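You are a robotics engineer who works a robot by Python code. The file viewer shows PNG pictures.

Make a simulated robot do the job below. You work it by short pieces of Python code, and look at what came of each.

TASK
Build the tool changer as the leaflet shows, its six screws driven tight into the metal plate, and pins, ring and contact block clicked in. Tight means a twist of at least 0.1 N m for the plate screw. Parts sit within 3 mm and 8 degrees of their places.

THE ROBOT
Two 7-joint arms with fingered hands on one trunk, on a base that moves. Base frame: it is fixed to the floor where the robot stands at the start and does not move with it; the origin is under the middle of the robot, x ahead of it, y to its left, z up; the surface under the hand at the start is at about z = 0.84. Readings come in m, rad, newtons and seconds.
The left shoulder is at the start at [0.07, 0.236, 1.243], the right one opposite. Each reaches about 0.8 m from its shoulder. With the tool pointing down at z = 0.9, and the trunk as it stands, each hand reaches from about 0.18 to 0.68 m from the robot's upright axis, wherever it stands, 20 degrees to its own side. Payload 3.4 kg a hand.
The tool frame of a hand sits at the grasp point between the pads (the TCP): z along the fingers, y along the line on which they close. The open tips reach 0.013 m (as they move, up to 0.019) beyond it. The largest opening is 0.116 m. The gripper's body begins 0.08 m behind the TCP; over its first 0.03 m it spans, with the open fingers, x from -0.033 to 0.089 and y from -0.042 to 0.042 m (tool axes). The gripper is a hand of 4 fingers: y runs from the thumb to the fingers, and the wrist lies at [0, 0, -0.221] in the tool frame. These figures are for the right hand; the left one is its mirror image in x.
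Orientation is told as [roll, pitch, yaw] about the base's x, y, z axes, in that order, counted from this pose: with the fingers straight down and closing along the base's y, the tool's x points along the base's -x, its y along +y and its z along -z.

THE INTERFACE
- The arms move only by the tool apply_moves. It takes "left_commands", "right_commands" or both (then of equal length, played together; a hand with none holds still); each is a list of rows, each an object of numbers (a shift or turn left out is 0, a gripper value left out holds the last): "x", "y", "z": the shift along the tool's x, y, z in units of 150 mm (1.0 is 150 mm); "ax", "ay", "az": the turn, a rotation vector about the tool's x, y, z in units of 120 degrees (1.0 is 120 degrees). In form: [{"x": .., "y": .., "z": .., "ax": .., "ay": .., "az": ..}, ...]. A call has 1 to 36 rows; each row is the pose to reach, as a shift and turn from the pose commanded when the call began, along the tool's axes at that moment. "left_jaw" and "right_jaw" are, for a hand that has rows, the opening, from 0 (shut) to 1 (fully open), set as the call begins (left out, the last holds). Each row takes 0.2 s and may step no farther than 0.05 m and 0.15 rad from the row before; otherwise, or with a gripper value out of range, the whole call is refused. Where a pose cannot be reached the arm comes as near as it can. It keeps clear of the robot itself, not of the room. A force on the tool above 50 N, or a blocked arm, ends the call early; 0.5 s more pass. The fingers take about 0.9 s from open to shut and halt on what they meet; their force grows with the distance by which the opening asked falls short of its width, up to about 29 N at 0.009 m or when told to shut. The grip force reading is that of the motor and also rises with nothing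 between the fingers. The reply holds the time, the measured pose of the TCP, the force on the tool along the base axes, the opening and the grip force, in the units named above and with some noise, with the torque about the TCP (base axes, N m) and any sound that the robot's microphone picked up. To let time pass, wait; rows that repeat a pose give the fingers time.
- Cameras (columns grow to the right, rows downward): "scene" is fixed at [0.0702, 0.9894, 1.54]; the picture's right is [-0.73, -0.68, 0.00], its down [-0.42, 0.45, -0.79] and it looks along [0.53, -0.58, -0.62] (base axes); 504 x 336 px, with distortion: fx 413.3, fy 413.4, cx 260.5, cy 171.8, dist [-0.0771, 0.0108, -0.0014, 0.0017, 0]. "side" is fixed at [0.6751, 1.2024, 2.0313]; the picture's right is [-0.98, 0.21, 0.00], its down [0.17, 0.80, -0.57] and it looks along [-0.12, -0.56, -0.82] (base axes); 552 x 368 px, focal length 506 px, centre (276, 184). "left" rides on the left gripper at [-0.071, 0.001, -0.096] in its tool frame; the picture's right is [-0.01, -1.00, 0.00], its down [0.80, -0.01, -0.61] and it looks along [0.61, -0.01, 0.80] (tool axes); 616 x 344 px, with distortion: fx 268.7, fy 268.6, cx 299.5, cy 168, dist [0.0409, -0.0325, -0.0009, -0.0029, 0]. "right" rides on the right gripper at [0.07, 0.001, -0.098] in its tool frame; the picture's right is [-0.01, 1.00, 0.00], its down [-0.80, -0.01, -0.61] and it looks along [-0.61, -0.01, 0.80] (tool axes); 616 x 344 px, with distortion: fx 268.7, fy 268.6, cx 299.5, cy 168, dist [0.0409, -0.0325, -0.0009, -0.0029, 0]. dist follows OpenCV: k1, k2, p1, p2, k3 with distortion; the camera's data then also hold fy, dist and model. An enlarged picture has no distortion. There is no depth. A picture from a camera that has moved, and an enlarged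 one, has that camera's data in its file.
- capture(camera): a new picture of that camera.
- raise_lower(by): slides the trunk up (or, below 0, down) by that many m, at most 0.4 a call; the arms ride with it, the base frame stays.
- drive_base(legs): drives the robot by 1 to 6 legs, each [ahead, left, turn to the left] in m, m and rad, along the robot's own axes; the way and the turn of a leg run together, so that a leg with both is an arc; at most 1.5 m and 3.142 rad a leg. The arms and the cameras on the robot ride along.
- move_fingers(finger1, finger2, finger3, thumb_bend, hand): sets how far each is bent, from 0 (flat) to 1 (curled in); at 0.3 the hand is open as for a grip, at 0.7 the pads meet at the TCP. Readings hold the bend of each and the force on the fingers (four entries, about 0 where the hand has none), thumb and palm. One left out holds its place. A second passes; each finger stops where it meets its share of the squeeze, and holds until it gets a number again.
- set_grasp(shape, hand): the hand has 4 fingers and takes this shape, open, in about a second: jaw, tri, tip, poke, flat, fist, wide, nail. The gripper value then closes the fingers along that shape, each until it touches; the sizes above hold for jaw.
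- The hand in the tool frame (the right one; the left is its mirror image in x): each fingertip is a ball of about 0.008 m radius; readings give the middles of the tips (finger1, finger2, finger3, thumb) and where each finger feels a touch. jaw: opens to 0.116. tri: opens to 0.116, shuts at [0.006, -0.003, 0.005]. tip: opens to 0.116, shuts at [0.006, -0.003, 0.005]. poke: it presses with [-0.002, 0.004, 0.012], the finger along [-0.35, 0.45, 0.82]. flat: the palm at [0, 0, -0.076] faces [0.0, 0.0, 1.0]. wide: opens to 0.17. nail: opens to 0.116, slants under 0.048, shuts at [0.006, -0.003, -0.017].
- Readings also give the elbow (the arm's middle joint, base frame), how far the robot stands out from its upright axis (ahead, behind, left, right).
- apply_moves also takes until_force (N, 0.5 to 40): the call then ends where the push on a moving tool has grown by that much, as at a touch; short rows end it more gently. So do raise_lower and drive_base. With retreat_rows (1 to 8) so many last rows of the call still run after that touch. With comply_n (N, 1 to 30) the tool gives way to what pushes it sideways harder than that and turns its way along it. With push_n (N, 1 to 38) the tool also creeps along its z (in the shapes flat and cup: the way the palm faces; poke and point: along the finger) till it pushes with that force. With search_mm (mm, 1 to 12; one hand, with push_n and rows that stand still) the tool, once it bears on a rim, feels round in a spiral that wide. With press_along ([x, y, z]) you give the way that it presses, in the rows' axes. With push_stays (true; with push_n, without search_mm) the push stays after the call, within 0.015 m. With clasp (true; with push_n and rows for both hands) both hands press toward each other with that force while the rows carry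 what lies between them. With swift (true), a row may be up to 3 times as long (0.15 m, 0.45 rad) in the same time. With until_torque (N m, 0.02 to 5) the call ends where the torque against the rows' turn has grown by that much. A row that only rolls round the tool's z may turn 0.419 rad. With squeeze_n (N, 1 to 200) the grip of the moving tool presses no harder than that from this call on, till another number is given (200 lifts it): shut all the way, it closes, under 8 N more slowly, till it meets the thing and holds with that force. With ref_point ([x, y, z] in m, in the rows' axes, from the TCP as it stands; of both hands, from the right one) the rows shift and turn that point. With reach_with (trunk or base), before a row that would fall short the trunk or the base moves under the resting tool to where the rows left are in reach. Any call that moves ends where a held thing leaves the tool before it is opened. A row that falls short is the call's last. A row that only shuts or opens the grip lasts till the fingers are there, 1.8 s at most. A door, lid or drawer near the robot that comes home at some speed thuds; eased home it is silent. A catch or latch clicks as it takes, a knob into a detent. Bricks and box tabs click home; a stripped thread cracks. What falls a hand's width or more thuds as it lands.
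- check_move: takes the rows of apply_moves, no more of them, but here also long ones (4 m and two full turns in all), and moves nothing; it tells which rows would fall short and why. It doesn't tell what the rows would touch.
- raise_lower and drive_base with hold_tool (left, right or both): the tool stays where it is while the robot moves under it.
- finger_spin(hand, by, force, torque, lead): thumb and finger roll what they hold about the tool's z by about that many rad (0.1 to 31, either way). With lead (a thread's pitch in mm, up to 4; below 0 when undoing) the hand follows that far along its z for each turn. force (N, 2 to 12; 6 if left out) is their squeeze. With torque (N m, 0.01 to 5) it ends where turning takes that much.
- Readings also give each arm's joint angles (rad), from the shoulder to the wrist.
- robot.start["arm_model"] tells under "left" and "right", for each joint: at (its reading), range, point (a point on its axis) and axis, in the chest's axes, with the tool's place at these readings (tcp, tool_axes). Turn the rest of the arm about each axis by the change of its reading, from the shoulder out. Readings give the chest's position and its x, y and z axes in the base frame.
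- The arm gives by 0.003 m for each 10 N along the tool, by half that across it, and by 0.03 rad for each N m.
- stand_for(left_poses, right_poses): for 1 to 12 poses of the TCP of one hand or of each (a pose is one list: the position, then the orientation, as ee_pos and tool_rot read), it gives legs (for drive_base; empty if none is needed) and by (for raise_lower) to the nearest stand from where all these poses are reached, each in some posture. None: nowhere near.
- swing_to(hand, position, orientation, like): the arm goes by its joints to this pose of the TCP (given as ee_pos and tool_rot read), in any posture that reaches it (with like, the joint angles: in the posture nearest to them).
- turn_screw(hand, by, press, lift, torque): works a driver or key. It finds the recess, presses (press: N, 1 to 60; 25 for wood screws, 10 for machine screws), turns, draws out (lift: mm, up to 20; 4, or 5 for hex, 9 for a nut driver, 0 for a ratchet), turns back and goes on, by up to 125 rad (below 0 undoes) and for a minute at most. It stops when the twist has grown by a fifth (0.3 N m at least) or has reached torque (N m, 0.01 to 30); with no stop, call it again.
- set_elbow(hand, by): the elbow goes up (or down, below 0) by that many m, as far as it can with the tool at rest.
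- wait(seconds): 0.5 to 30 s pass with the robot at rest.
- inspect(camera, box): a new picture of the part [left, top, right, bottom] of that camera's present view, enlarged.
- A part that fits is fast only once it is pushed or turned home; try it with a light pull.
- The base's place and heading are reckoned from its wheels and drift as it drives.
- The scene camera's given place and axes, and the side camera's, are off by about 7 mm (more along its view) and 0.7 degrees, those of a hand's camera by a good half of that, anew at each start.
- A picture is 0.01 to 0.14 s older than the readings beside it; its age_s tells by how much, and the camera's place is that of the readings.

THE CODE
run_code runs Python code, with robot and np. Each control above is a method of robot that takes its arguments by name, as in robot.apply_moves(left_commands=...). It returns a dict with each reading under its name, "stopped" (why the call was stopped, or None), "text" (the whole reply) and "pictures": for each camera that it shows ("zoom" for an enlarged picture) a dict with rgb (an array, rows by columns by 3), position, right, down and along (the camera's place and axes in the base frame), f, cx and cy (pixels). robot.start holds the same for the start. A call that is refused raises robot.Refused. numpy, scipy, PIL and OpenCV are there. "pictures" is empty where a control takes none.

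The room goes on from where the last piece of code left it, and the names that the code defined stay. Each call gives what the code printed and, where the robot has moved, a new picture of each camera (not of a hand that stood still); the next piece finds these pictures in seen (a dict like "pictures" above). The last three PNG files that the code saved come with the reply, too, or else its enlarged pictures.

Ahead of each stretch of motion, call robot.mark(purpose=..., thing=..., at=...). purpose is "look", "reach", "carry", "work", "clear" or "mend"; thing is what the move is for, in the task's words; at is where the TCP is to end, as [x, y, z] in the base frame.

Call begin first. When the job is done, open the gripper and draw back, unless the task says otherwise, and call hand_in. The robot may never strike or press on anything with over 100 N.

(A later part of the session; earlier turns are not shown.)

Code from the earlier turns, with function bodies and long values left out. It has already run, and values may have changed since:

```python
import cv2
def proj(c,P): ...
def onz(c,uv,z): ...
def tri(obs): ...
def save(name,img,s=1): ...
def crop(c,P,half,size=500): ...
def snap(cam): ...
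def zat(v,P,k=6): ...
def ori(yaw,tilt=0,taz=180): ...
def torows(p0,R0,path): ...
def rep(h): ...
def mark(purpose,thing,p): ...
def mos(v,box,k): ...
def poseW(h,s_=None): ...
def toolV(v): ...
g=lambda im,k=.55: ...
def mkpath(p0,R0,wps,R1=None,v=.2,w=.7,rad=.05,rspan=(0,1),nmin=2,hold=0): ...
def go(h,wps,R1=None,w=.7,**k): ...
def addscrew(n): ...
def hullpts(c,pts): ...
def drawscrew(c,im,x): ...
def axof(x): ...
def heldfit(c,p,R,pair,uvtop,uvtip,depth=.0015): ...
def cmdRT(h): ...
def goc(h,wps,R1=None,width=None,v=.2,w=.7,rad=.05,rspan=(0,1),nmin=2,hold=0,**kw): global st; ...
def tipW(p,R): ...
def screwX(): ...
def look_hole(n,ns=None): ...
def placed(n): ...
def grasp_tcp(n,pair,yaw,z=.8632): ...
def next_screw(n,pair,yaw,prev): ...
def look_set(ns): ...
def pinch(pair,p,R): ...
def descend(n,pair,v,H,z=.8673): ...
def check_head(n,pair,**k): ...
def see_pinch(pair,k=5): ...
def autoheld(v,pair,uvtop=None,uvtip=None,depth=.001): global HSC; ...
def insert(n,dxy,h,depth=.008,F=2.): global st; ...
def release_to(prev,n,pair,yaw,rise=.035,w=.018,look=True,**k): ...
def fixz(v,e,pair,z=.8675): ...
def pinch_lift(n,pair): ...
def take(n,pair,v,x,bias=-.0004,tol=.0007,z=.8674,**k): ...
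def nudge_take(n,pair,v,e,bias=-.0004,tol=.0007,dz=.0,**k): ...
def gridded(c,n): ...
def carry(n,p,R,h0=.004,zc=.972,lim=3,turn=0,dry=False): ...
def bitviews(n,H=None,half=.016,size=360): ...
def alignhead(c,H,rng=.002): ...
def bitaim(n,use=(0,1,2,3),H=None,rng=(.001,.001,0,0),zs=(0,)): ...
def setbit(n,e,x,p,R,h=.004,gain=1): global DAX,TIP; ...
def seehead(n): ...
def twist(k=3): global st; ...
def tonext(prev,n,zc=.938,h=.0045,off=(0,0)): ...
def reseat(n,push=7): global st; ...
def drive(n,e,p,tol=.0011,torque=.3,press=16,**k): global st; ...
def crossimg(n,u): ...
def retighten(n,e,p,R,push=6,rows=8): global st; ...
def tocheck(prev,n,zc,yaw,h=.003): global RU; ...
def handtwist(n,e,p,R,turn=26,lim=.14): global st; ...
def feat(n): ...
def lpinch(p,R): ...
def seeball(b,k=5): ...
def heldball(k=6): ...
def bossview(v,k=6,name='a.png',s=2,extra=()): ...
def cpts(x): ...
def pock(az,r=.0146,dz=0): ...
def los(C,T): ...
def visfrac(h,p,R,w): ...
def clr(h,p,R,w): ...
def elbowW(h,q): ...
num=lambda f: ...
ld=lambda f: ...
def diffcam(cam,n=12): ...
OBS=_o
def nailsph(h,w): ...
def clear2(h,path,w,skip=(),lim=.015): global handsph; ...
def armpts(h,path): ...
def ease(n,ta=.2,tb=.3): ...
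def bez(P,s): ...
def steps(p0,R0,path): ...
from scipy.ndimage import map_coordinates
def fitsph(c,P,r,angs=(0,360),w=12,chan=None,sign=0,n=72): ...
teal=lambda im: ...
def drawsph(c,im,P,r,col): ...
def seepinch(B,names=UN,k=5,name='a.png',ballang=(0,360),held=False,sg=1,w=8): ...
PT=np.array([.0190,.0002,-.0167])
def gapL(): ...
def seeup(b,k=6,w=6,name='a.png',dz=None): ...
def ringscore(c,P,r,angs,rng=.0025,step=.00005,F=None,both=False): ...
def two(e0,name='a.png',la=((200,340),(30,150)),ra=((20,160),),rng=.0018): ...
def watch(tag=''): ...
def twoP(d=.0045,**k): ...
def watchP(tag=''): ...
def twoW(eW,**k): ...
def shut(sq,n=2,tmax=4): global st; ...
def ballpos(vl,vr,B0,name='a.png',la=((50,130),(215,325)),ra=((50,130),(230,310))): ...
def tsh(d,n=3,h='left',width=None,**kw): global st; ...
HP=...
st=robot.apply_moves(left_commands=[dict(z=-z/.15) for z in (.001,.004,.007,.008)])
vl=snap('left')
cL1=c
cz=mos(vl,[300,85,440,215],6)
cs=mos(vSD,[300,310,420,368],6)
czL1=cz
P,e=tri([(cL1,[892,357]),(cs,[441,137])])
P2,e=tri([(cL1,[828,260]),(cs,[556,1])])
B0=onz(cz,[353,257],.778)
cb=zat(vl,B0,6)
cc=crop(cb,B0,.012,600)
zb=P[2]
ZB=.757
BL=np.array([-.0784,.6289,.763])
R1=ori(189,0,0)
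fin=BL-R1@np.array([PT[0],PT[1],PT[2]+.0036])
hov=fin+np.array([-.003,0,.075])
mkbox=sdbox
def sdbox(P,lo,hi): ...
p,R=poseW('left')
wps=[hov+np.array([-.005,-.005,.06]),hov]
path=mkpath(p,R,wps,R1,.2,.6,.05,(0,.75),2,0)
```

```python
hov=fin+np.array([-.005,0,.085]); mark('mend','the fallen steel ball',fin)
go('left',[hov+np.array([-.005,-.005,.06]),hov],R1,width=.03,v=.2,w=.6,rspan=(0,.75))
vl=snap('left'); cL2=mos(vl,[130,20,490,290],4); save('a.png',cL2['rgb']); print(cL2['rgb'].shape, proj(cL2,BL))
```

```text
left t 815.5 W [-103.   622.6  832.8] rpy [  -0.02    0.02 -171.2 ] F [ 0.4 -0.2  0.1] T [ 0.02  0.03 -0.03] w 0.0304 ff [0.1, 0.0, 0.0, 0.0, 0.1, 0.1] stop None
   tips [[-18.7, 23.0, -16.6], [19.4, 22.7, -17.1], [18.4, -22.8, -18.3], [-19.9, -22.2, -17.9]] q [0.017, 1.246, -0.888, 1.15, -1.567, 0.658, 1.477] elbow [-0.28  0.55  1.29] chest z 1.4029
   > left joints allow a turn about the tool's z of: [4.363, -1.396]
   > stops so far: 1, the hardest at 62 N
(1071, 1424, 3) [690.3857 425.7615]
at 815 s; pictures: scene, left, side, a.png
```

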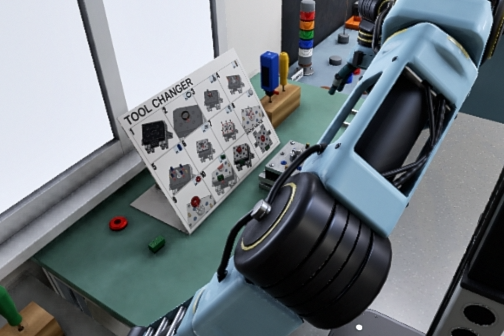

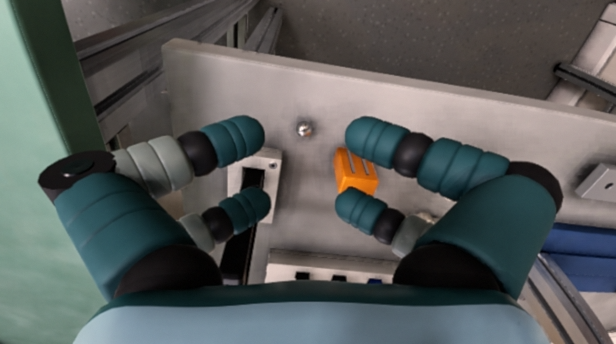

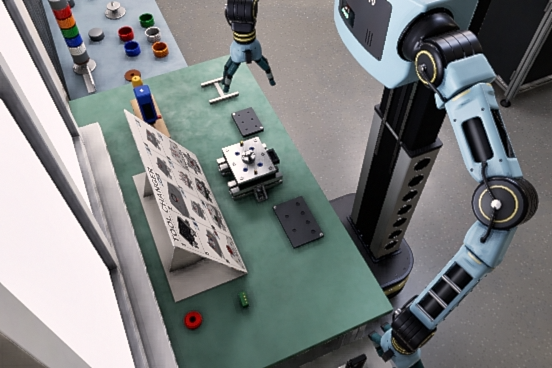

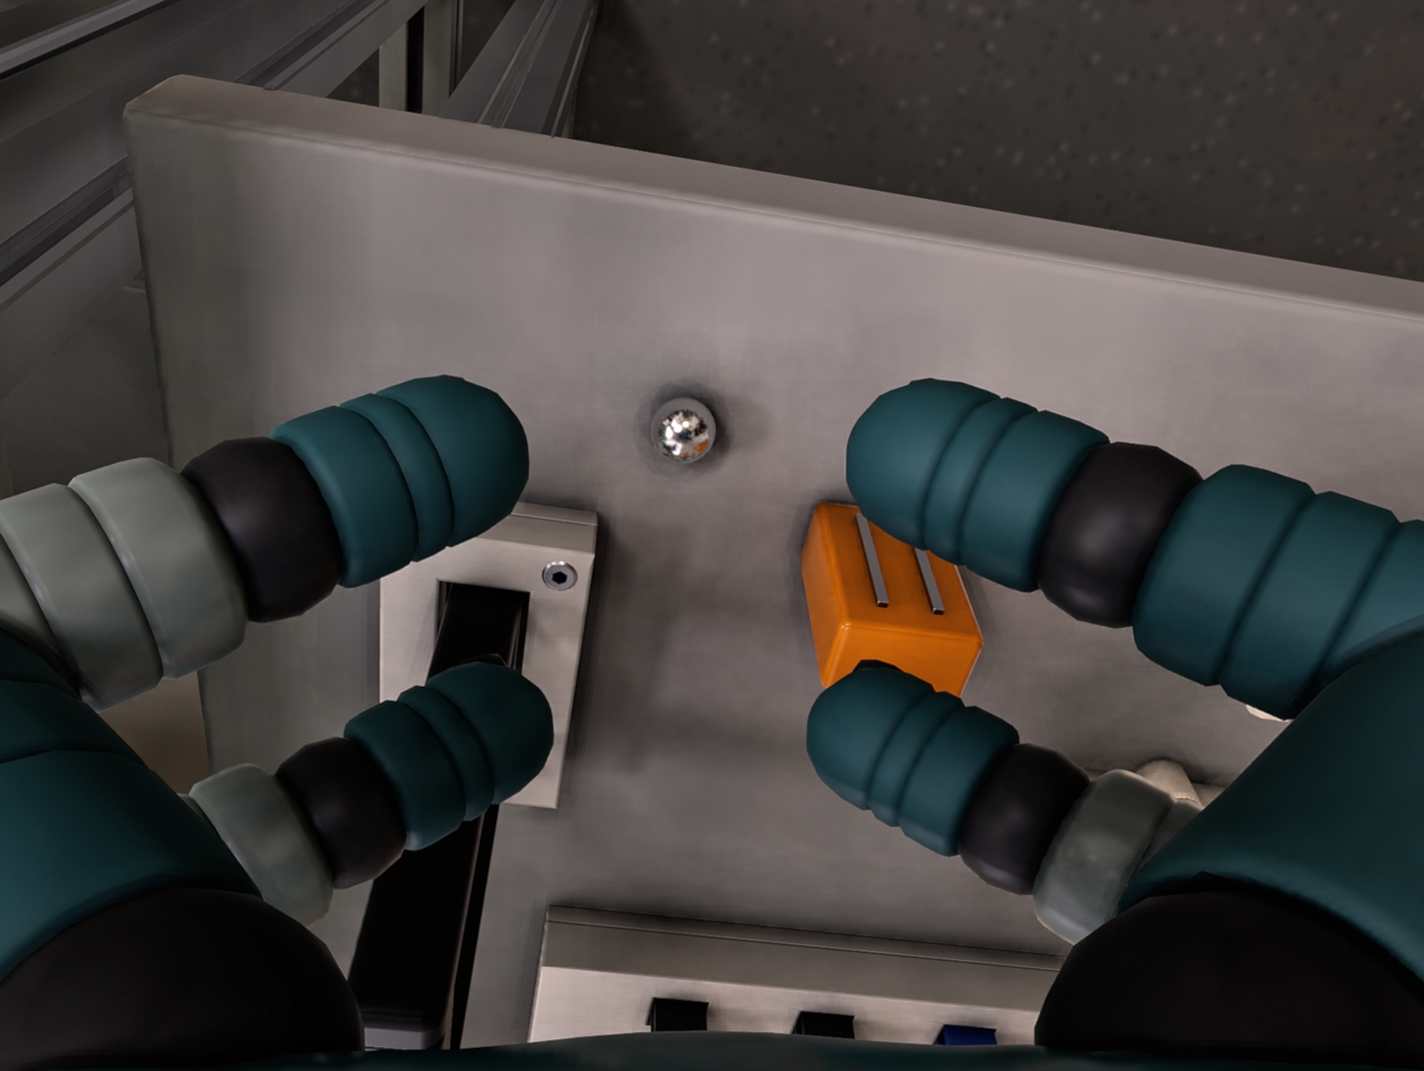

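```python
for nm,a,b in (('ball',[353,257],[684,429.5]),('screw',[292,390],[559,576]),('holdNR top',[315,365],[594,552]),('holdFR top',[341,629],[556,807]),('or topNL',[511,320],[845,624]),('or topNR',[617,307],[981,643]),('or botNL',[473,292],[817,505]),('rib1',[534,308],[882,605]),('rib2',[578,303],[938,612])):
    P,e=tri([(czL1,a),(cL2,b)]); print(nm,np.round(P*1000,1),np.round(e*1000,2))
print(tri([(cL1,[892,358]),(cL2,[128,112])]))
def ballsize(v,B0,name='a.png',angs=((0,360),),rs=np.arange(.0056,.0065,.00005)):
    c=zat(v,B0,6); Bf=ringscore(c,B0,.006,angs,.003,both=True)
    C=c['position']; a=Bf-C; D=np.linalg.norm(a); a/=D; e1=np.cross(a,[0,0,1.]); e1/=np.linalg.norm(e1); e2=np.cross(e1,a)
    im=cv2.GaussianBlur(c['rgb'].astype(np.float32),(0,0),.7).mean(2); ts=np.radians(np.concatenate([np.arange(a0,a1,4.) for a0,a1 in angs])); rr=np.arange(.0052,.0068,.00002); pts=[]
    for t in ts:
        q=proj(c,Bf+rr[:,None]*(np.cos(t)*e1+np.sin(t)*e2)); s=map_coordinates(im,[q[:,1],q[:,0]],order=1); gr=np.abs(np.gradient(s)); i=gr.argmax(); pts.append((rr[i]*np.cos(t),rr[i]*np.sin(t)))
    pts=np.array(pts); from scipy.optimize import least_squares as ls
    s=ls(lambda x:np.linalg.norm(pts*1000-x[:2],axis=1)-x[2],[0,0,6.],loss='cauchy',f_scale=.06); x=s.x/1000
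    Bc=Bf+x[0]*e1+x[1]*e2; B=C+(Bc-C)*.006/x[2]
    cc=crop(c,Bc,.011,500); im=g(cc['rgb'],.7); drawsph(cc,im,B,.006,(255,255,0)); save(name,im); print('r',x[2]*1000,'B',np.round(B*1000,2),'ray pt',np.round(Bc*1000,2)); return B,Bc,C
B,Bc,C=ballsize(vl,tri([(czL1,[353,257]),(cL2,[684,429.5])])[0])
```

```text
ball [-79.  628.  766.1] [0.46 0.46]
screw [-49.5 608.7 775.8] [0.34 0.34]
holdNR top [-54.7 615.  773.9] [0.62 0.62]
holdFR top [ 17.2 614.8 774.3] [0.52 0.52]
or topNL [-64.7 658.  798.9] [0.76 0.76]
or topNR [-64.  682.2 798.4] [0.72 0.72]
or botNL [-65.  657.2 762.6] [0.78 0.78]
rib1 [-65.5 664.9 793.3] [0.56 0.56]
rib2 [-65.  675.2 792.5] [0.53 0.53]
(array([-0.1194,  0.5332,  0.7635]), array([0.001, 0.001]))
r 5.941555534846762 B [-77.96 627.49 764.38] ray pt [-78.89 627.32 766.09]
at 815 s; pictures: a.png
```

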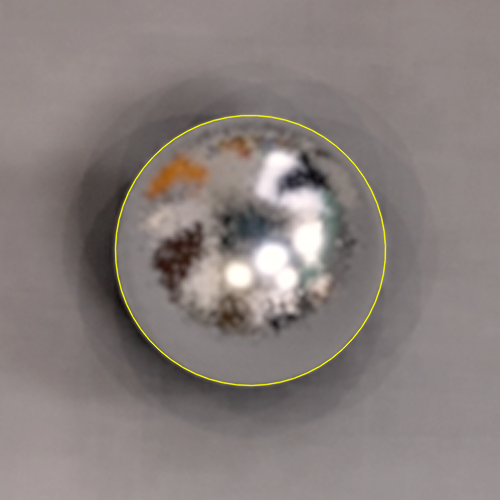

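```python
BL=np.array([-.0786,.6274,.7655]); p,R=poseW('left'); R1=ori(190,0,0)
fin=BL-R1@np.array([PT[0],PT[1],PT[2]+.0036]); tgt=fin+np.array([-.001,0,.009])
mark('reach','the fallen steel ball',fin)
go('left',[tgt+np.array([-.001,0,.02]),tgt],R1,width=.017,v=.07,rad=.02)
def one(e0,name='a.png',la=((200,340),(30,150)),rng=.003):
    vl=snap('left'); p,R=toolV(vl); T=np.array(st['left_fingertips'])[[1,2]]; pads=[p+R@np.array([PT[0],t[1],PT[2]]) for t in T]; mid=(pads[0]+pads[1])/2
    c=zat(vl,mid+R@np.array(e0)*.6,5); a=mid-c['position']; a/=np.linalg.norm(a); e1=np.cross(a,[0,0,1.]); out=[]
    for Pp in pads:
        left=(Pp-mid)@e1<0; out.append(ringscore(c,Pp,.008,[(-75,75) if left else (105,255)],.002,F=teal))
    m=(out[0]+out[1])/2; Bf=ringscore(c,m+R@np.array(e0),.006,la,rng,both=True); d=R.T@(Bf-c['position']); o=R.T@(c['position']-m)
    e=o+d*(e0[2]-o[2])/d[2]
    cc=crop(c,m+R@np.array(e0)*.6,.018,700); im=g(cc['rgb'],.6)
    for q in out: drawsph(cc,im,q,.008,(0,255,255))
    drawsph(cc,im,Bf,.006,(255,255,0)); save(name,im); print('  ball at assumed z',np.round(e*1000,2),'dx/dz %.2f'%(d[0]/d[2]),'gap %.2f up %.2f'%(np.linalg.norm(out[0]-out[1])*1000,(Bf-m)@np.cross(e1,a)*1000)); return e,vl,Bf
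p,R=poseW('left'); e0=R.T@(BL-p)-PT; print(np.round(e0*1000,1))
e,vl,Bf=one(e0); B,Bc,C=ballsize(vl,Bf,name='b.png',angs=((200,340),(40,140)))
```

```text
left t 817.4 W [-97.9 624.9 763.8] rpy [   0.32   -0.3  -170.1 ] F [0.2 0.2 0.6] T [ 0.02 -0.01 -0.01] w 0.0175 ff [0.0, 0.0, 0.0, 0.0, 0.0, 0.1] stop None
   tips [[-19.0, 15.7, -17.9], [18.7, 16.5, -18.6], [19.2, -16.4, -17.3], [-18.9, -15.9, -17.6]] q [0.204, 0.862, -0.855, 0.564, -1.531, 0.702, 1.119] elbow [-0.24  0.49  1.22] chest z 1.4052
   > left joints allow a turn about the tool's z of: [4.014, -1.745]
   > stops so far: 1, the hardest at 62 N
[ 0.4  0.6 15. ]
  ball at assumed z [-0.84  0.25 14.95] dx/dz 0.85 gap 33.36 up -7.87
r 5.9652724575506015 B [-78.64 627.53 764.48] ray pt [-79.15 627.44 765.1 ]
at 817 s; pictures: scene, left, side, a.png, b.png
```

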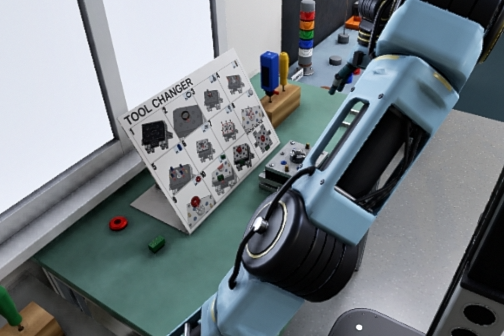

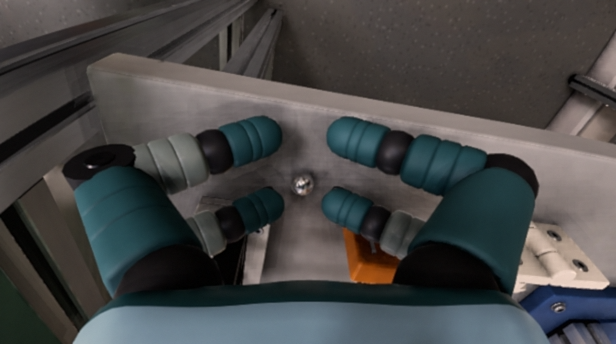

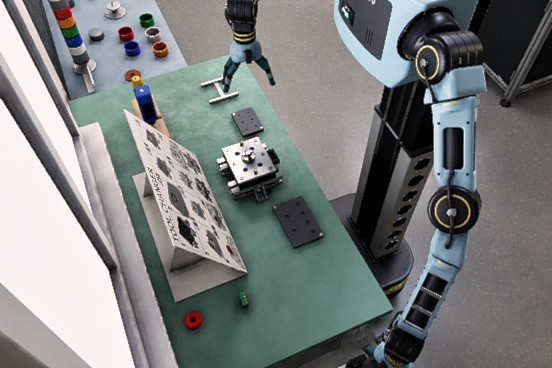

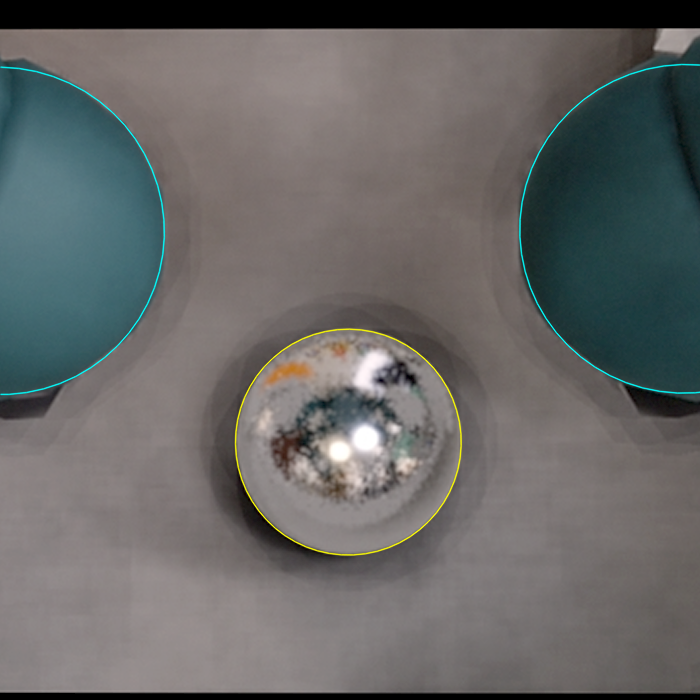

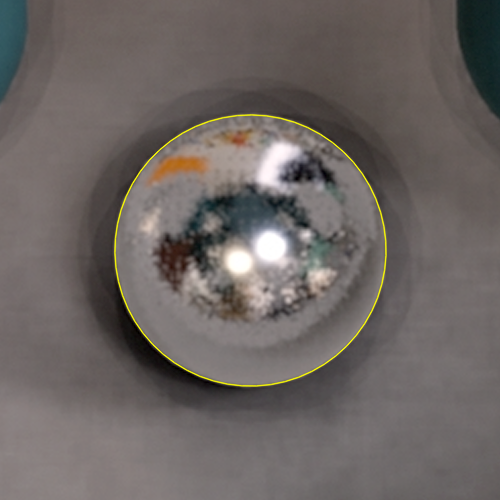

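```python
rows=[dict(x=-.4*k/150,y=.2*k/150,z=10.8*k/150) for k in (.15,.45,.75,.92,1,1)]
print(robot.check_move(left_commands=rows+[dict(z=15/150)])['text'].split('\n')[0])
st=robot.apply_moves(left_commands=rows,left_jaw=.0138/.116,until_force=2.5); rep('left')
e,vl,Bf=one([0,0,.0048]); B,Bc,C=ballsize(vl,Bf,name='b.png',angs=((215,325),(50,130))); p,R=toolV(vl); print(np.round((R.T@(B-p)-PT)*1000,2))
```

```text
every row is in reach
left t 818.8 W [-97.8 625.3 752.1] rpy [   0.16   -0.21 -170.03] F [-0.4  0.5  0.6] T [-0.01 -0.01  0.04] w 0.0134 ff [0.1, 0.1, 0.0, 0.0, 0.1, 0.0] stop None
   tips [[-18.7, 15.2, -16.7], [18.9, 15.9, -17.0], [19.5, -15.1, -16.6], [-19.1, -15.3, -16.6]] q [0.283, 0.74, -0.792, 0.326, -1.534, 0.717, 0.956] elbow [-0.21  0.46  1.2 ] chest z 1.4056
   > left joints allow a turn about the tool's z of: [4.014, -2.094]
   > stops so far: 1, the hardest at 62 N
  ball at assumed z [0.97 0.03 4.8 ] dx/dz 0.95 gap 30.65 up -1.89
r 5.992264336991863 B [-78.4  628.1  764.08] ray pt [-78.51 628.08 764.21]
[0.5  0.46 4.6 ]
at 819 s; pictures: scene, left, side, a.png, b.png
```

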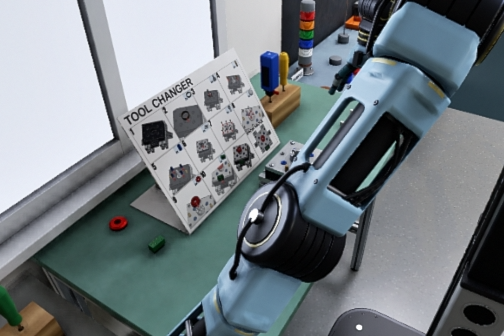

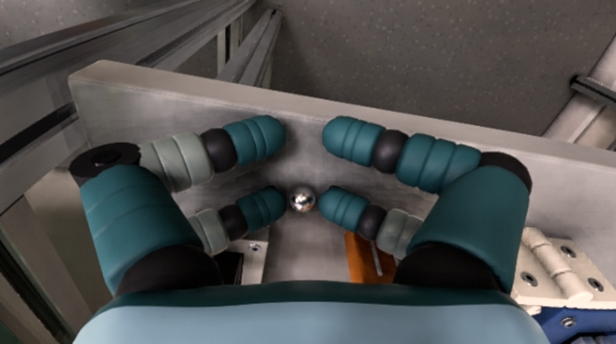

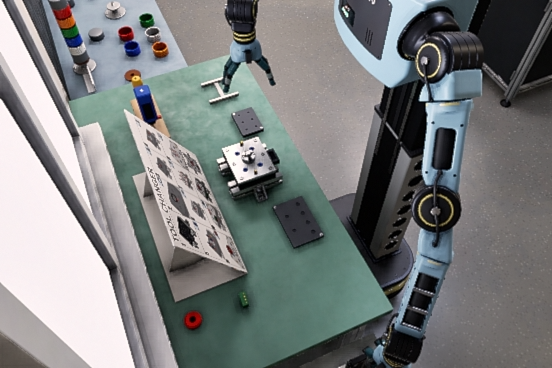

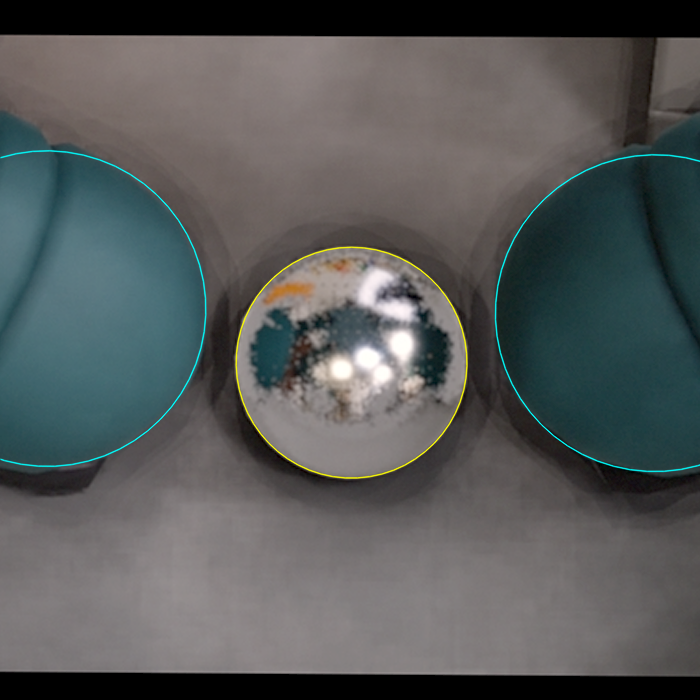

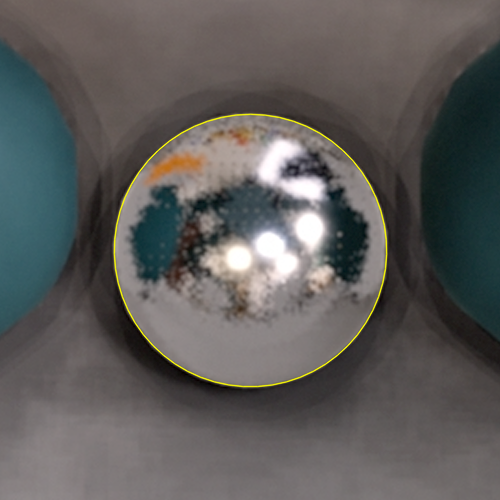

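```python
st=robot.apply_moves(left_commands=[dict(x=a/150,z=b/150) for a,b in ((.4,.7),(.4,1.4),(.4,1.4),(.4,1.4))]); rep('left')
e,vl,Bf=one([0,0,.0035]); B,Bc,C=ballsize(vl,Bf,name='b.png',angs=((215,325),(50,130))); p,R=toolV(vl); print(np.round((R.T@(B-p)-PT)*1000,2))
```

```text
left t 819.9 W [-98.9 625.3 750.8] rpy [   0.1    -0.2  -170.13] F [-0.5  0.1  1. ] T [ 0.    0.01 -0.02] w 0.0134 ff [0.9, 0.6, 0.0, 0.1, 0.0, 0.0] stop None
   tips [[-18.7, 15.2, -16.7], [19.6, 14.7, -17.3], [19.7, -14.7, -17.5], [-19.1, -15.3, -16.6]] q [0.312, 0.698, -0.733, 0.243, -1.569, 0.724, 0.895] elbow [-0.21  0.46  1.2 ] chest z 1.407
   > left_mean force: [0.08, 0.34, 1.5]
   > left_touch: [[-0.0169, 0.0121, -0.0082], [0.0205, 0.0119, -0.0074], -, -]
   > right_mean force: [-0.31, 0.01, -0.11]
   > left joints allow a turn about the tool's z of: [3.84, -2.094]
   > stops so far: 1, the hardest at 62 N
  ball at assumed z [0.7  0.24 3.5 ] dx/dz 0.97 gap 30.06 up -1.39
r 5.97901840581799 B [-79.34 627.94 763.94] ray pt [-79.65 627.88 764.27]
[0.66 0.53 3.46]
at 820 s; pictures: scene, side, a.png, b.png
```

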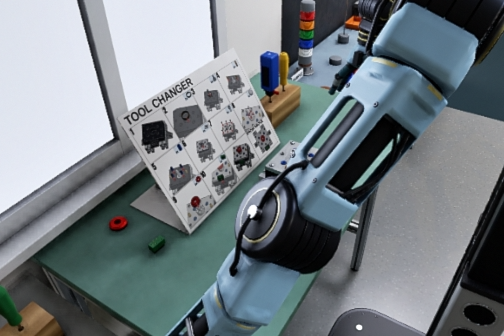

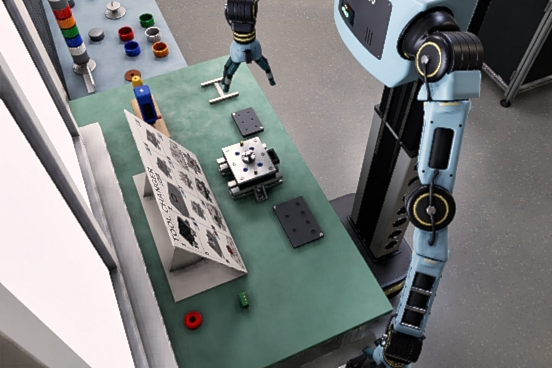

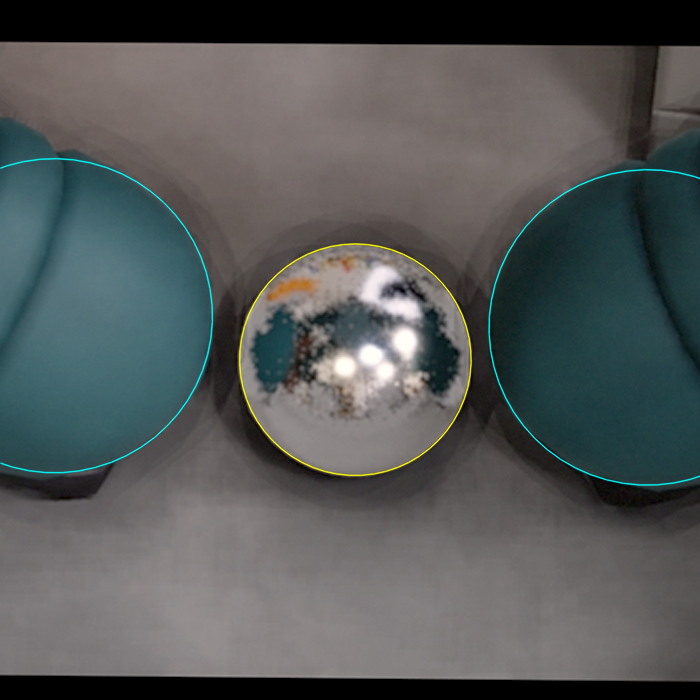

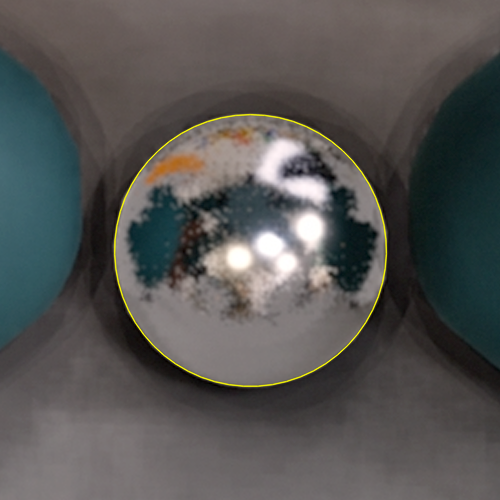

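```python
def watchL(tag=''):
    v=snap('left'); p,R=toolV(v); mid=p+R@PT; c=zat(v,mid+R@np.array([0,0,.003]),6)
    a=mid-c['position']; a/=np.linalg.norm(a); e1=np.cross(a,[0,0,1.]); out=[]; T=np.array(st['left_fingertips'])[[1,2]]
    for t in T:
        Pp=p+R@np.array([PT[0],t[1],PT[2]]); left=(Pp-mid)@e1<0; out.append(ringscore(c,Pp,.008,[(-100,-20),(20,100)] if left else [(80,160),(200,280)],.002,F=teal))
    m=(out[0]+out[1])/2; cc=crop(c,m+R@np.array([0,0,.006]),.011,440); im=g(cc['rgb'],.5); gap=np.linalg.norm(out[0]-out[1])
    for k in(60,220,380): im[k,::6]=(255,0,255)
    im[::6,220]=(255,0,255); cv2.putText(im,'%s t=%.1f g%.2f'%(tag,st['t'],gap*1000),(3,18),0,.6,(255,255,0),2); HP.append(im); save('a.png',np.hstack(HP[-4:]))
shut(5); print(gapL()); HP=[]; watchL('shut')
if 20.5<gapL()<24.5:
    p,R=poseW('left'); mark('carry','the fallen steel ball',p+np.array([0,0,.008]))
    st=robot.apply_moves(left_commands=[dict(z=-z/.15) for z in (.001,.003,.005,.007,.008)]); rep('left'); print(gapL())
    watchL('lift8')
```

```text
left t 821.3 W [-98.9 625.2 750.7] rpy [   0.07   -0.21 -170.12] F [-0.4 -0.3  0.9] T [ 0.01 -0.05  0.  ] w 0.0014 ff [0.0, 5.8, 5.8, 0.0, 0.0, 0.1] stop None
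   tips [[-19.0, 7.5, -19.1], [19.1, 11.5, -18.8], [18.8, -12.1, -18.2], [-19.1, -6.7, -19.0]] q [0.314, 0.698, -0.733, 0.241, -1.569, 0.724, 0.895] elbow [-0.21  0.46  1.2 ] chest z 1.407
   > left_mean force: [-0.02, -0.23, 1.93]
   > left_touch: [-, [0.0186, 0.0052, -0.0155], [0.0196, -0.0068, -0.0155], -]
   > right_mean force: [-0.02, 0.06, -0.07]
   > left joints allow a turn about the tool's z of: [3.84, -2.094]
   > stops so far: 1, the hardest at 62 N
left t 821.3 W [-98.9 625.2 750.7] rpy [   0.07   -0.21 -170.12] F [-0.4 -0.3  0.9] T [ 0.01 -0.05  0.  ] w 0.0014 ff [0.0, 5.8, 5.8, 0.0, 0.0, 0.1] stop None
   tips [[-19.0, 7.5, -19.1], [19.1, 11.5, -18.8], [18.8, -12.1, -18.2], [-19.1, -6.7, -19.0]] q [0.314, 0.698, -0.733, 0.241, -1.569, 0.724, 0.895] elbow [-0.21  0.46  1.2 ] chest z 1.407
   > left_mean force: [-0.02, -0.23, 1.93]
   > left_touch: [-, [0.0186, 0.0052, -0.0155], [0.0196, -0.0068, -0.0155], -]
   > right_mean force: [-0.02, 0.06, -0.07]
   > left joints allow a turn about the tool's z of: [3.84, -2.094]
   > stops so far: 1, the hardest at 62 N
  motor 5.1
23.599999999999998
left t 822.8 W [-98.1 626.1 759.7] rpy [  -0.04   -0.28 -170.12] F [ 0.5 -0.4 -0.1] T [-0.   -0.02 -0.02] w 0.0009 ff [0.1, 5.0, 5.1, 0.0, 0.0, 0.0] stop None
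   tips [[-19.0, 5.7, -17.1], [19.1, 10.6, -17.3], [18.1, -12.1, -16.9], [-18.8, -6.4, -17.8]] q [0.202, 0.813, -0.766, 0.503, -1.602, 0.716, 1.084] elbow [-0.23  0.48  1.21] chest z 1.4061
   > left_touch: [-, [0.0192, 0.0057, -0.0157], [0.019, -0.0064, -0.0156], -]
   > left joints allow a turn about the tool's z of: [4.014, -1.92]
   > stops so far: 1, the hardest at 62 N
22.7
at 823 s; pictures: scene, left, side, a.png
```

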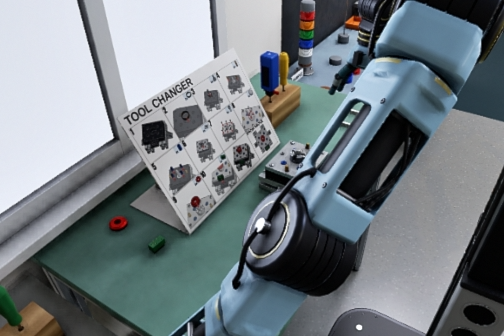

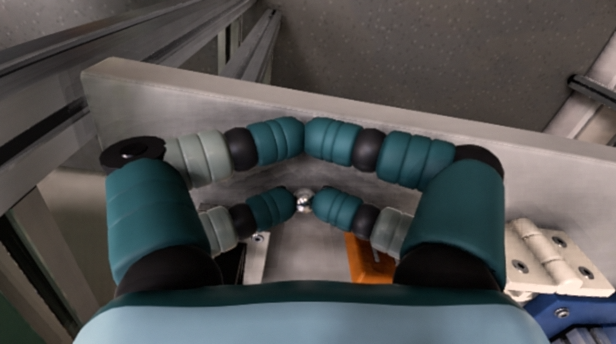

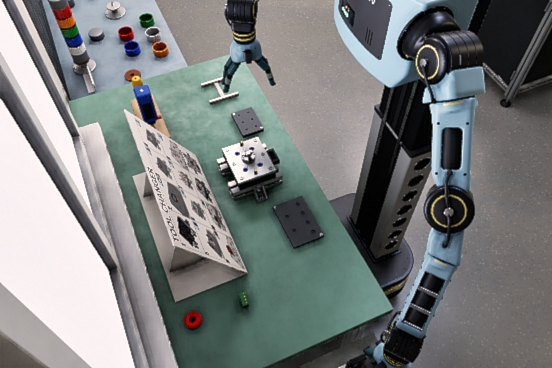

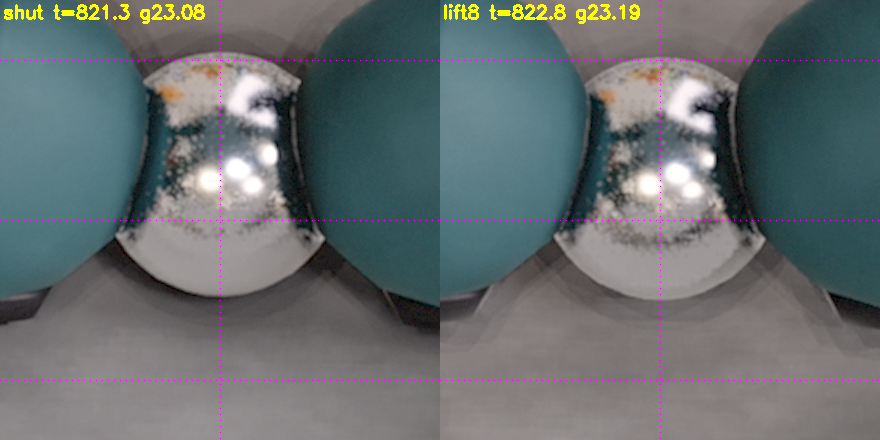

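```python
OBS['lb_top']=mkbox([-.12,.532,.72],[.45,1.6,.7585]); OBS['lb_hold']=mkbox([-.057,.575,ZB],[.025,.618,.776]); OBS['lb_orange']=mkbox([-.066,.657,ZB],[-.03,.684,.80])
p,R=poseW('left'); R1=ori(160,0,0); tgt=np.array([-.09,.41,.895])
wps=[p+np.array([-.006,0,.05]),np.array([-.108,.615,.875]),tgt]
path=mkpath(p,R,wps,R1,.06,.4,.04,(.55,1),2,0); c=clear2('left',path,.006,lim=.025); print(len(path),robot.check_move(left_commands=torows(p,R,path))['text'].split('\n')[0])
if min(v_[0] for v_ in c.values())>6:
    mark('carry','the fallen steel ball',pock(90)+np.array([0,.019,-.005]))
    go('left',wps,R1,v=.06,w=.4,rad=.04,rspan=(.55,1)); watchL('table')
```

```text
clearance {'lb_top': (13.5, 0.0, -17), 'lb_hold': (12.3, 0.0, -21), 'lb_handle': (12.1, 0.0, -105), 'lb_orange': (9.2, 0.0, -24), 'lb_white': (22.4, 0.0, -40)}
29 every row is in reach
left t 829.0 W [-89.1 409.2 894.2] rpy [ -0.08   0.04 160.3 ] F [0.3 0.  0.9] T [ 0.03 -0.03  0.01] w 0.0008 ff [0.1, 4.3, 4.4, 0.0, 0.0, 0.0] stop None
   tips [[-19.0, 5.7, -17.1], [19.1, 10.6, -17.3], [18.1, -12.1, -16.9], [-18.8, -6.4, -17.8]] q [0.047, 1.297, -0.92, 1.937, -2.267, 0.939, 1.984] elbow [-0.27  0.55  1.31] chest z 1.406
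   > left_touch: [-, [0.0184, 0.0054, -0.0158], [0.0194, -0.006, -0.0152], -]
   > left joints allow a turn about the tool's z of: [5.061, -1.047]
   > stops so far: 1, the hardest at 62 N
at 829 s; pictures: scene, left, side, a.png
```

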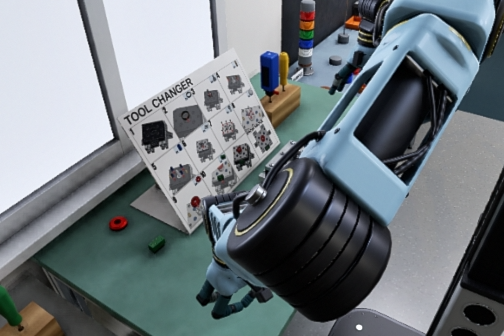

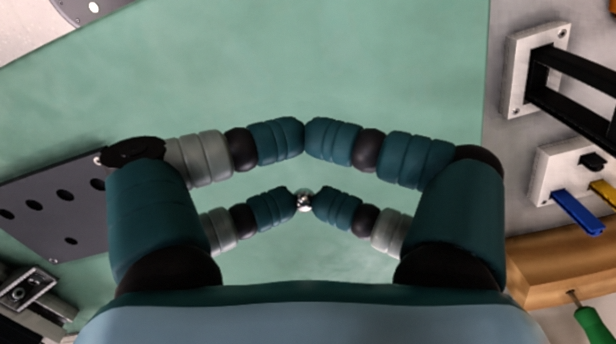

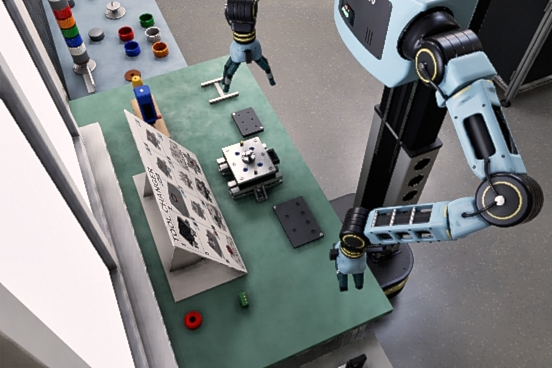

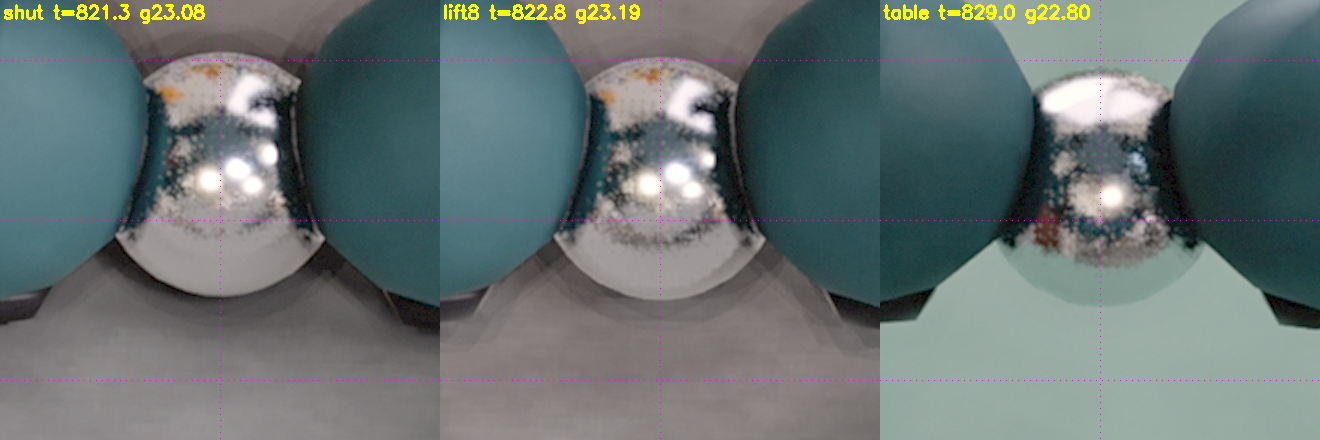

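```python
e,vl,Bf=one([0,0,.0045],name='c.png',la=((215,325),(55,125)))
B,Bc,C=ballsize(vl,Bf,name='b.png',angs=((215,325),(55,125))); p,R=toolV(vl); print(np.round((R.T@(B-p)-PT)*1000,2))
vr=snap('right'); c=zat(vr,B,6); c['rgb']=np.mean([c['rgb']]+[zat(vr,B,6)['rgb'] for i in range(5)],0).astype(np.uint8); save('a.png',g(crop(c,B,.03,700)['rgb'],.6))
```

```text
ball at assumed z [0.83 0.02 4.5 ] dx/dz 0.96 gap 22.80 up -1.82
r 5.702869765401305 B [-66.4  401.36 901.75] ray pt [-70.88 402.82 906.67]
[ 4.99 -0.46  9.17]
at 829 s; pictures: c.png, b.png, a.png
```

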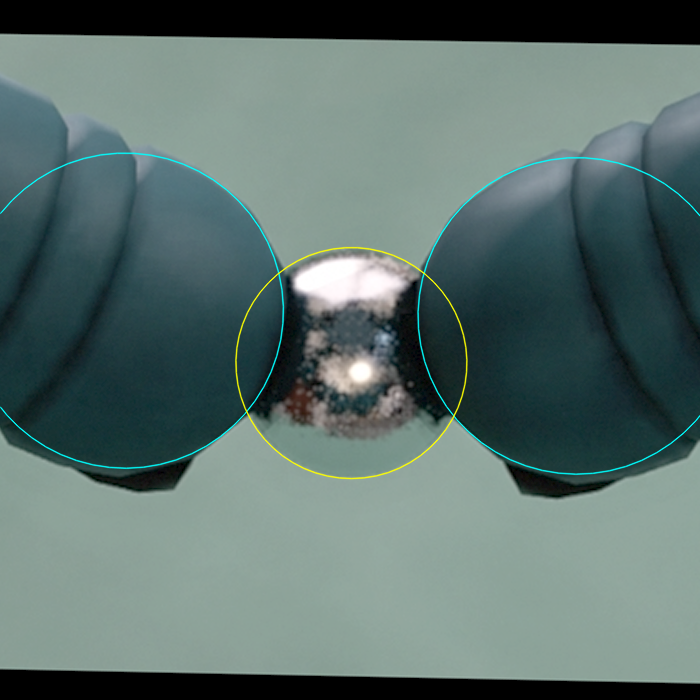

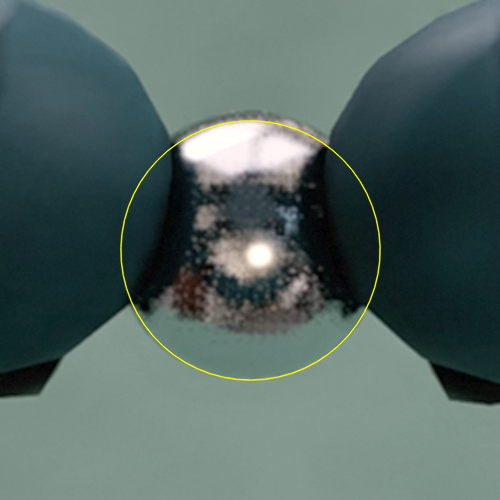

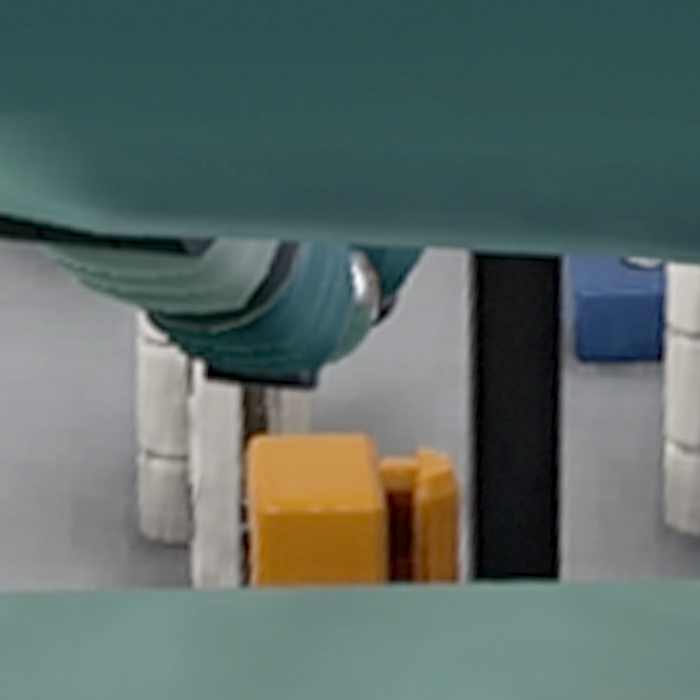

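```python
p,R=poseW('left'); R1=ori(145,0,0); tgt=np.array([-.084,.365,.8375])
mark('mend','the fallen steel ball',tgt-np.array([0,0,.004]))
go('left',[tgt+np.array([0,0,.015]),tgt],R1,v=.05,w=.3,rad=.015,rspan=(0,.8)); watchL('low')
st=robot.apply_moves(left_commands=[dict(z=z/150) for z in np.arange(1,9.1,1.)],until_force=7); rep('left'); watchL('press')
```

```text
left t 831.3 W [-84.2 365.4 837.2] rpy [  0.05  -0.17 144.94] F [ 0.3 -0.1 -0.1] T [-0.01 -0.02  0.02] w 0.0008 ff [0.0, 4.3, 4.4, 0.0, 0.0, 0.0] stop None
   tips [[-19.0, 5.7, -17.1], [19.1, 10.6, -17.3], [18.1, -12.1, -16.9], [-18.8, -6.4, -17.8]] q [0.105, 1.042, -1.005, 1.752, -2.412, 0.97, 1.747] elbow [-0.27  0.52  1.25] chest z 1.4063
   > left_touch: [-, [0.0191, 0.0045, -0.0147], [0.0189, -0.0065, -0.0152], -]
   > left joints allow a turn about the tool's z of: [5.411, -1.92]
   > stops so far: 1, the hardest at 62 N
left t 834.1 W [-84.6 365.6 831. ] rpy [  0.03   0.11 144.99] F [ 0.1 -0.2  2.3] T [-0.02 -0.05 -0.02] w 0.001 ff [0.0, 5.9, 5.8, 0.1, 0.1, 0.0] stop stopped in row 9 (left hand): the force on the tool changed by as much as was asked; the commanded pose now lies on the row's line, as far along as the tool got
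   tips [[-19.0, 5.7, -17.1], [18.9, 10.0, -17.4], [18.4, -12.4, -17.7], [-18.8, -6.4, -17.8]] q [0.101, 1.028, -1.007, 1.73, -2.417, 0.953, 1.74] elbow [-0.27  0.52  1.25] chest z 1.4062
   > left_touch: [-, [0.0188, 0.0051, -0.0156], [0.0191, -0.0056, -0.0164], -]
   > left joints allow a turn about the tool's z of: [5.411, -1.92]
   > stops so far: 1, the hardest at 62 N
   > stopped in row 9 (left hand): the force on the tool changed by as much as was asked; the commanded pose now lies on the row's line, as far along as the tool got
at 834 s; pictures: scene, left, side, a.png
```

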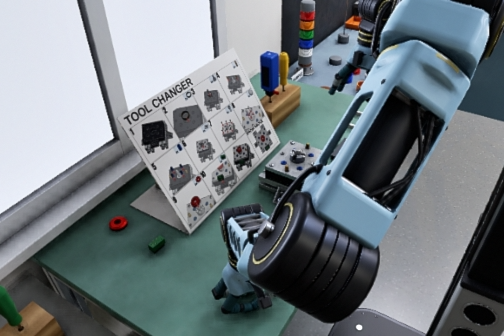

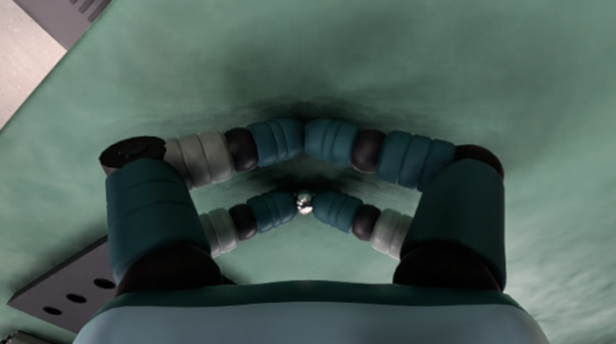

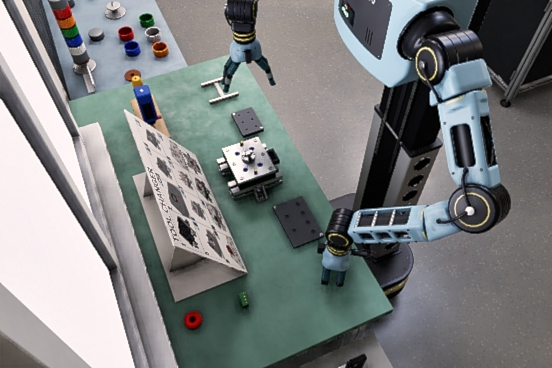

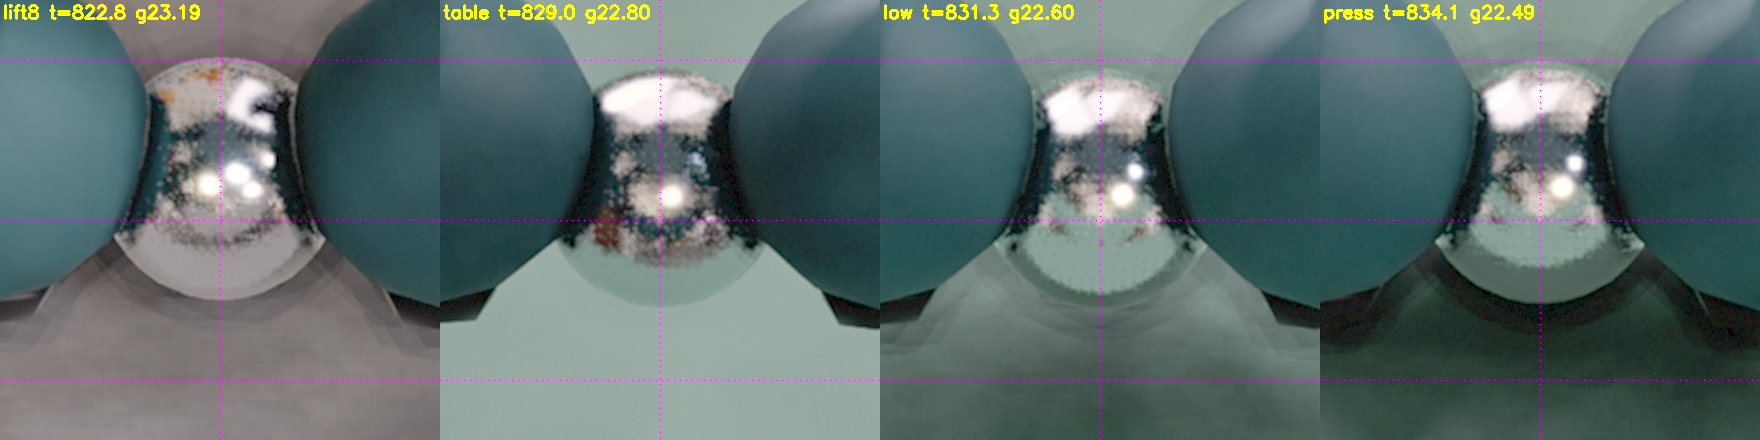

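```python
st=robot.apply_moves(left_commands=[dict(z=b/150) for b in (-.4,-.4)]); 
tsh([.0004,0,.0007],2,width=.0135)
e,vl,Bf=one([0,0,.0037]); B,Bc,C=ballsize(vl,Bf,name='b.png',angs=((215,325),(50,130))); p,R=toolV(vl); print(np.round((R.T@(B-p)-PT)*1000,2))
```

```text
left t 835.6 W [-84.8 364.7 831.4] rpy [ -0.02  -0.17 144.95] F [-0.1  0.6  2.2] T [-0.01 -0.01  0.01] w 0.0139 ff [0.1, 0.3, 0.6, 0.1, 1.1, 0.1] stop None
   tips [[-18.4, 15.4, -18.0], [18.3, 15.4, -18.5], [19.2, -14.6, -18.6], [-18.8, -15.1, -18.2]] q [0.101, 1.025, -1.007, 1.728, -2.419, 0.956, 1.74] elbow [-0.27  0.52  1.25] chest z 1.4063
   > left_touch: [-, [0.0192, 0.012, -0.0088], [0.0195, -0.012, -0.0093], [-0.0184, -0.0122, -0.0096]]
   > left joints allow a turn about the tool's z of: [5.411, -1.92]
   > stops so far: 1, the hardest at 62 N
  ball at assumed z [ 1.39 -0.23  3.7 ] dx/dz 0.98 gap 29.66 up -1.13
r 5.794141007993967 B [-66.02 351.43 841.78] ray pt [-68.7  353.21 845.1 ]
[ 3.99 -0.12  6.3 ]
at 836 s; pictures: scene, left, side, a.png, b.png
```

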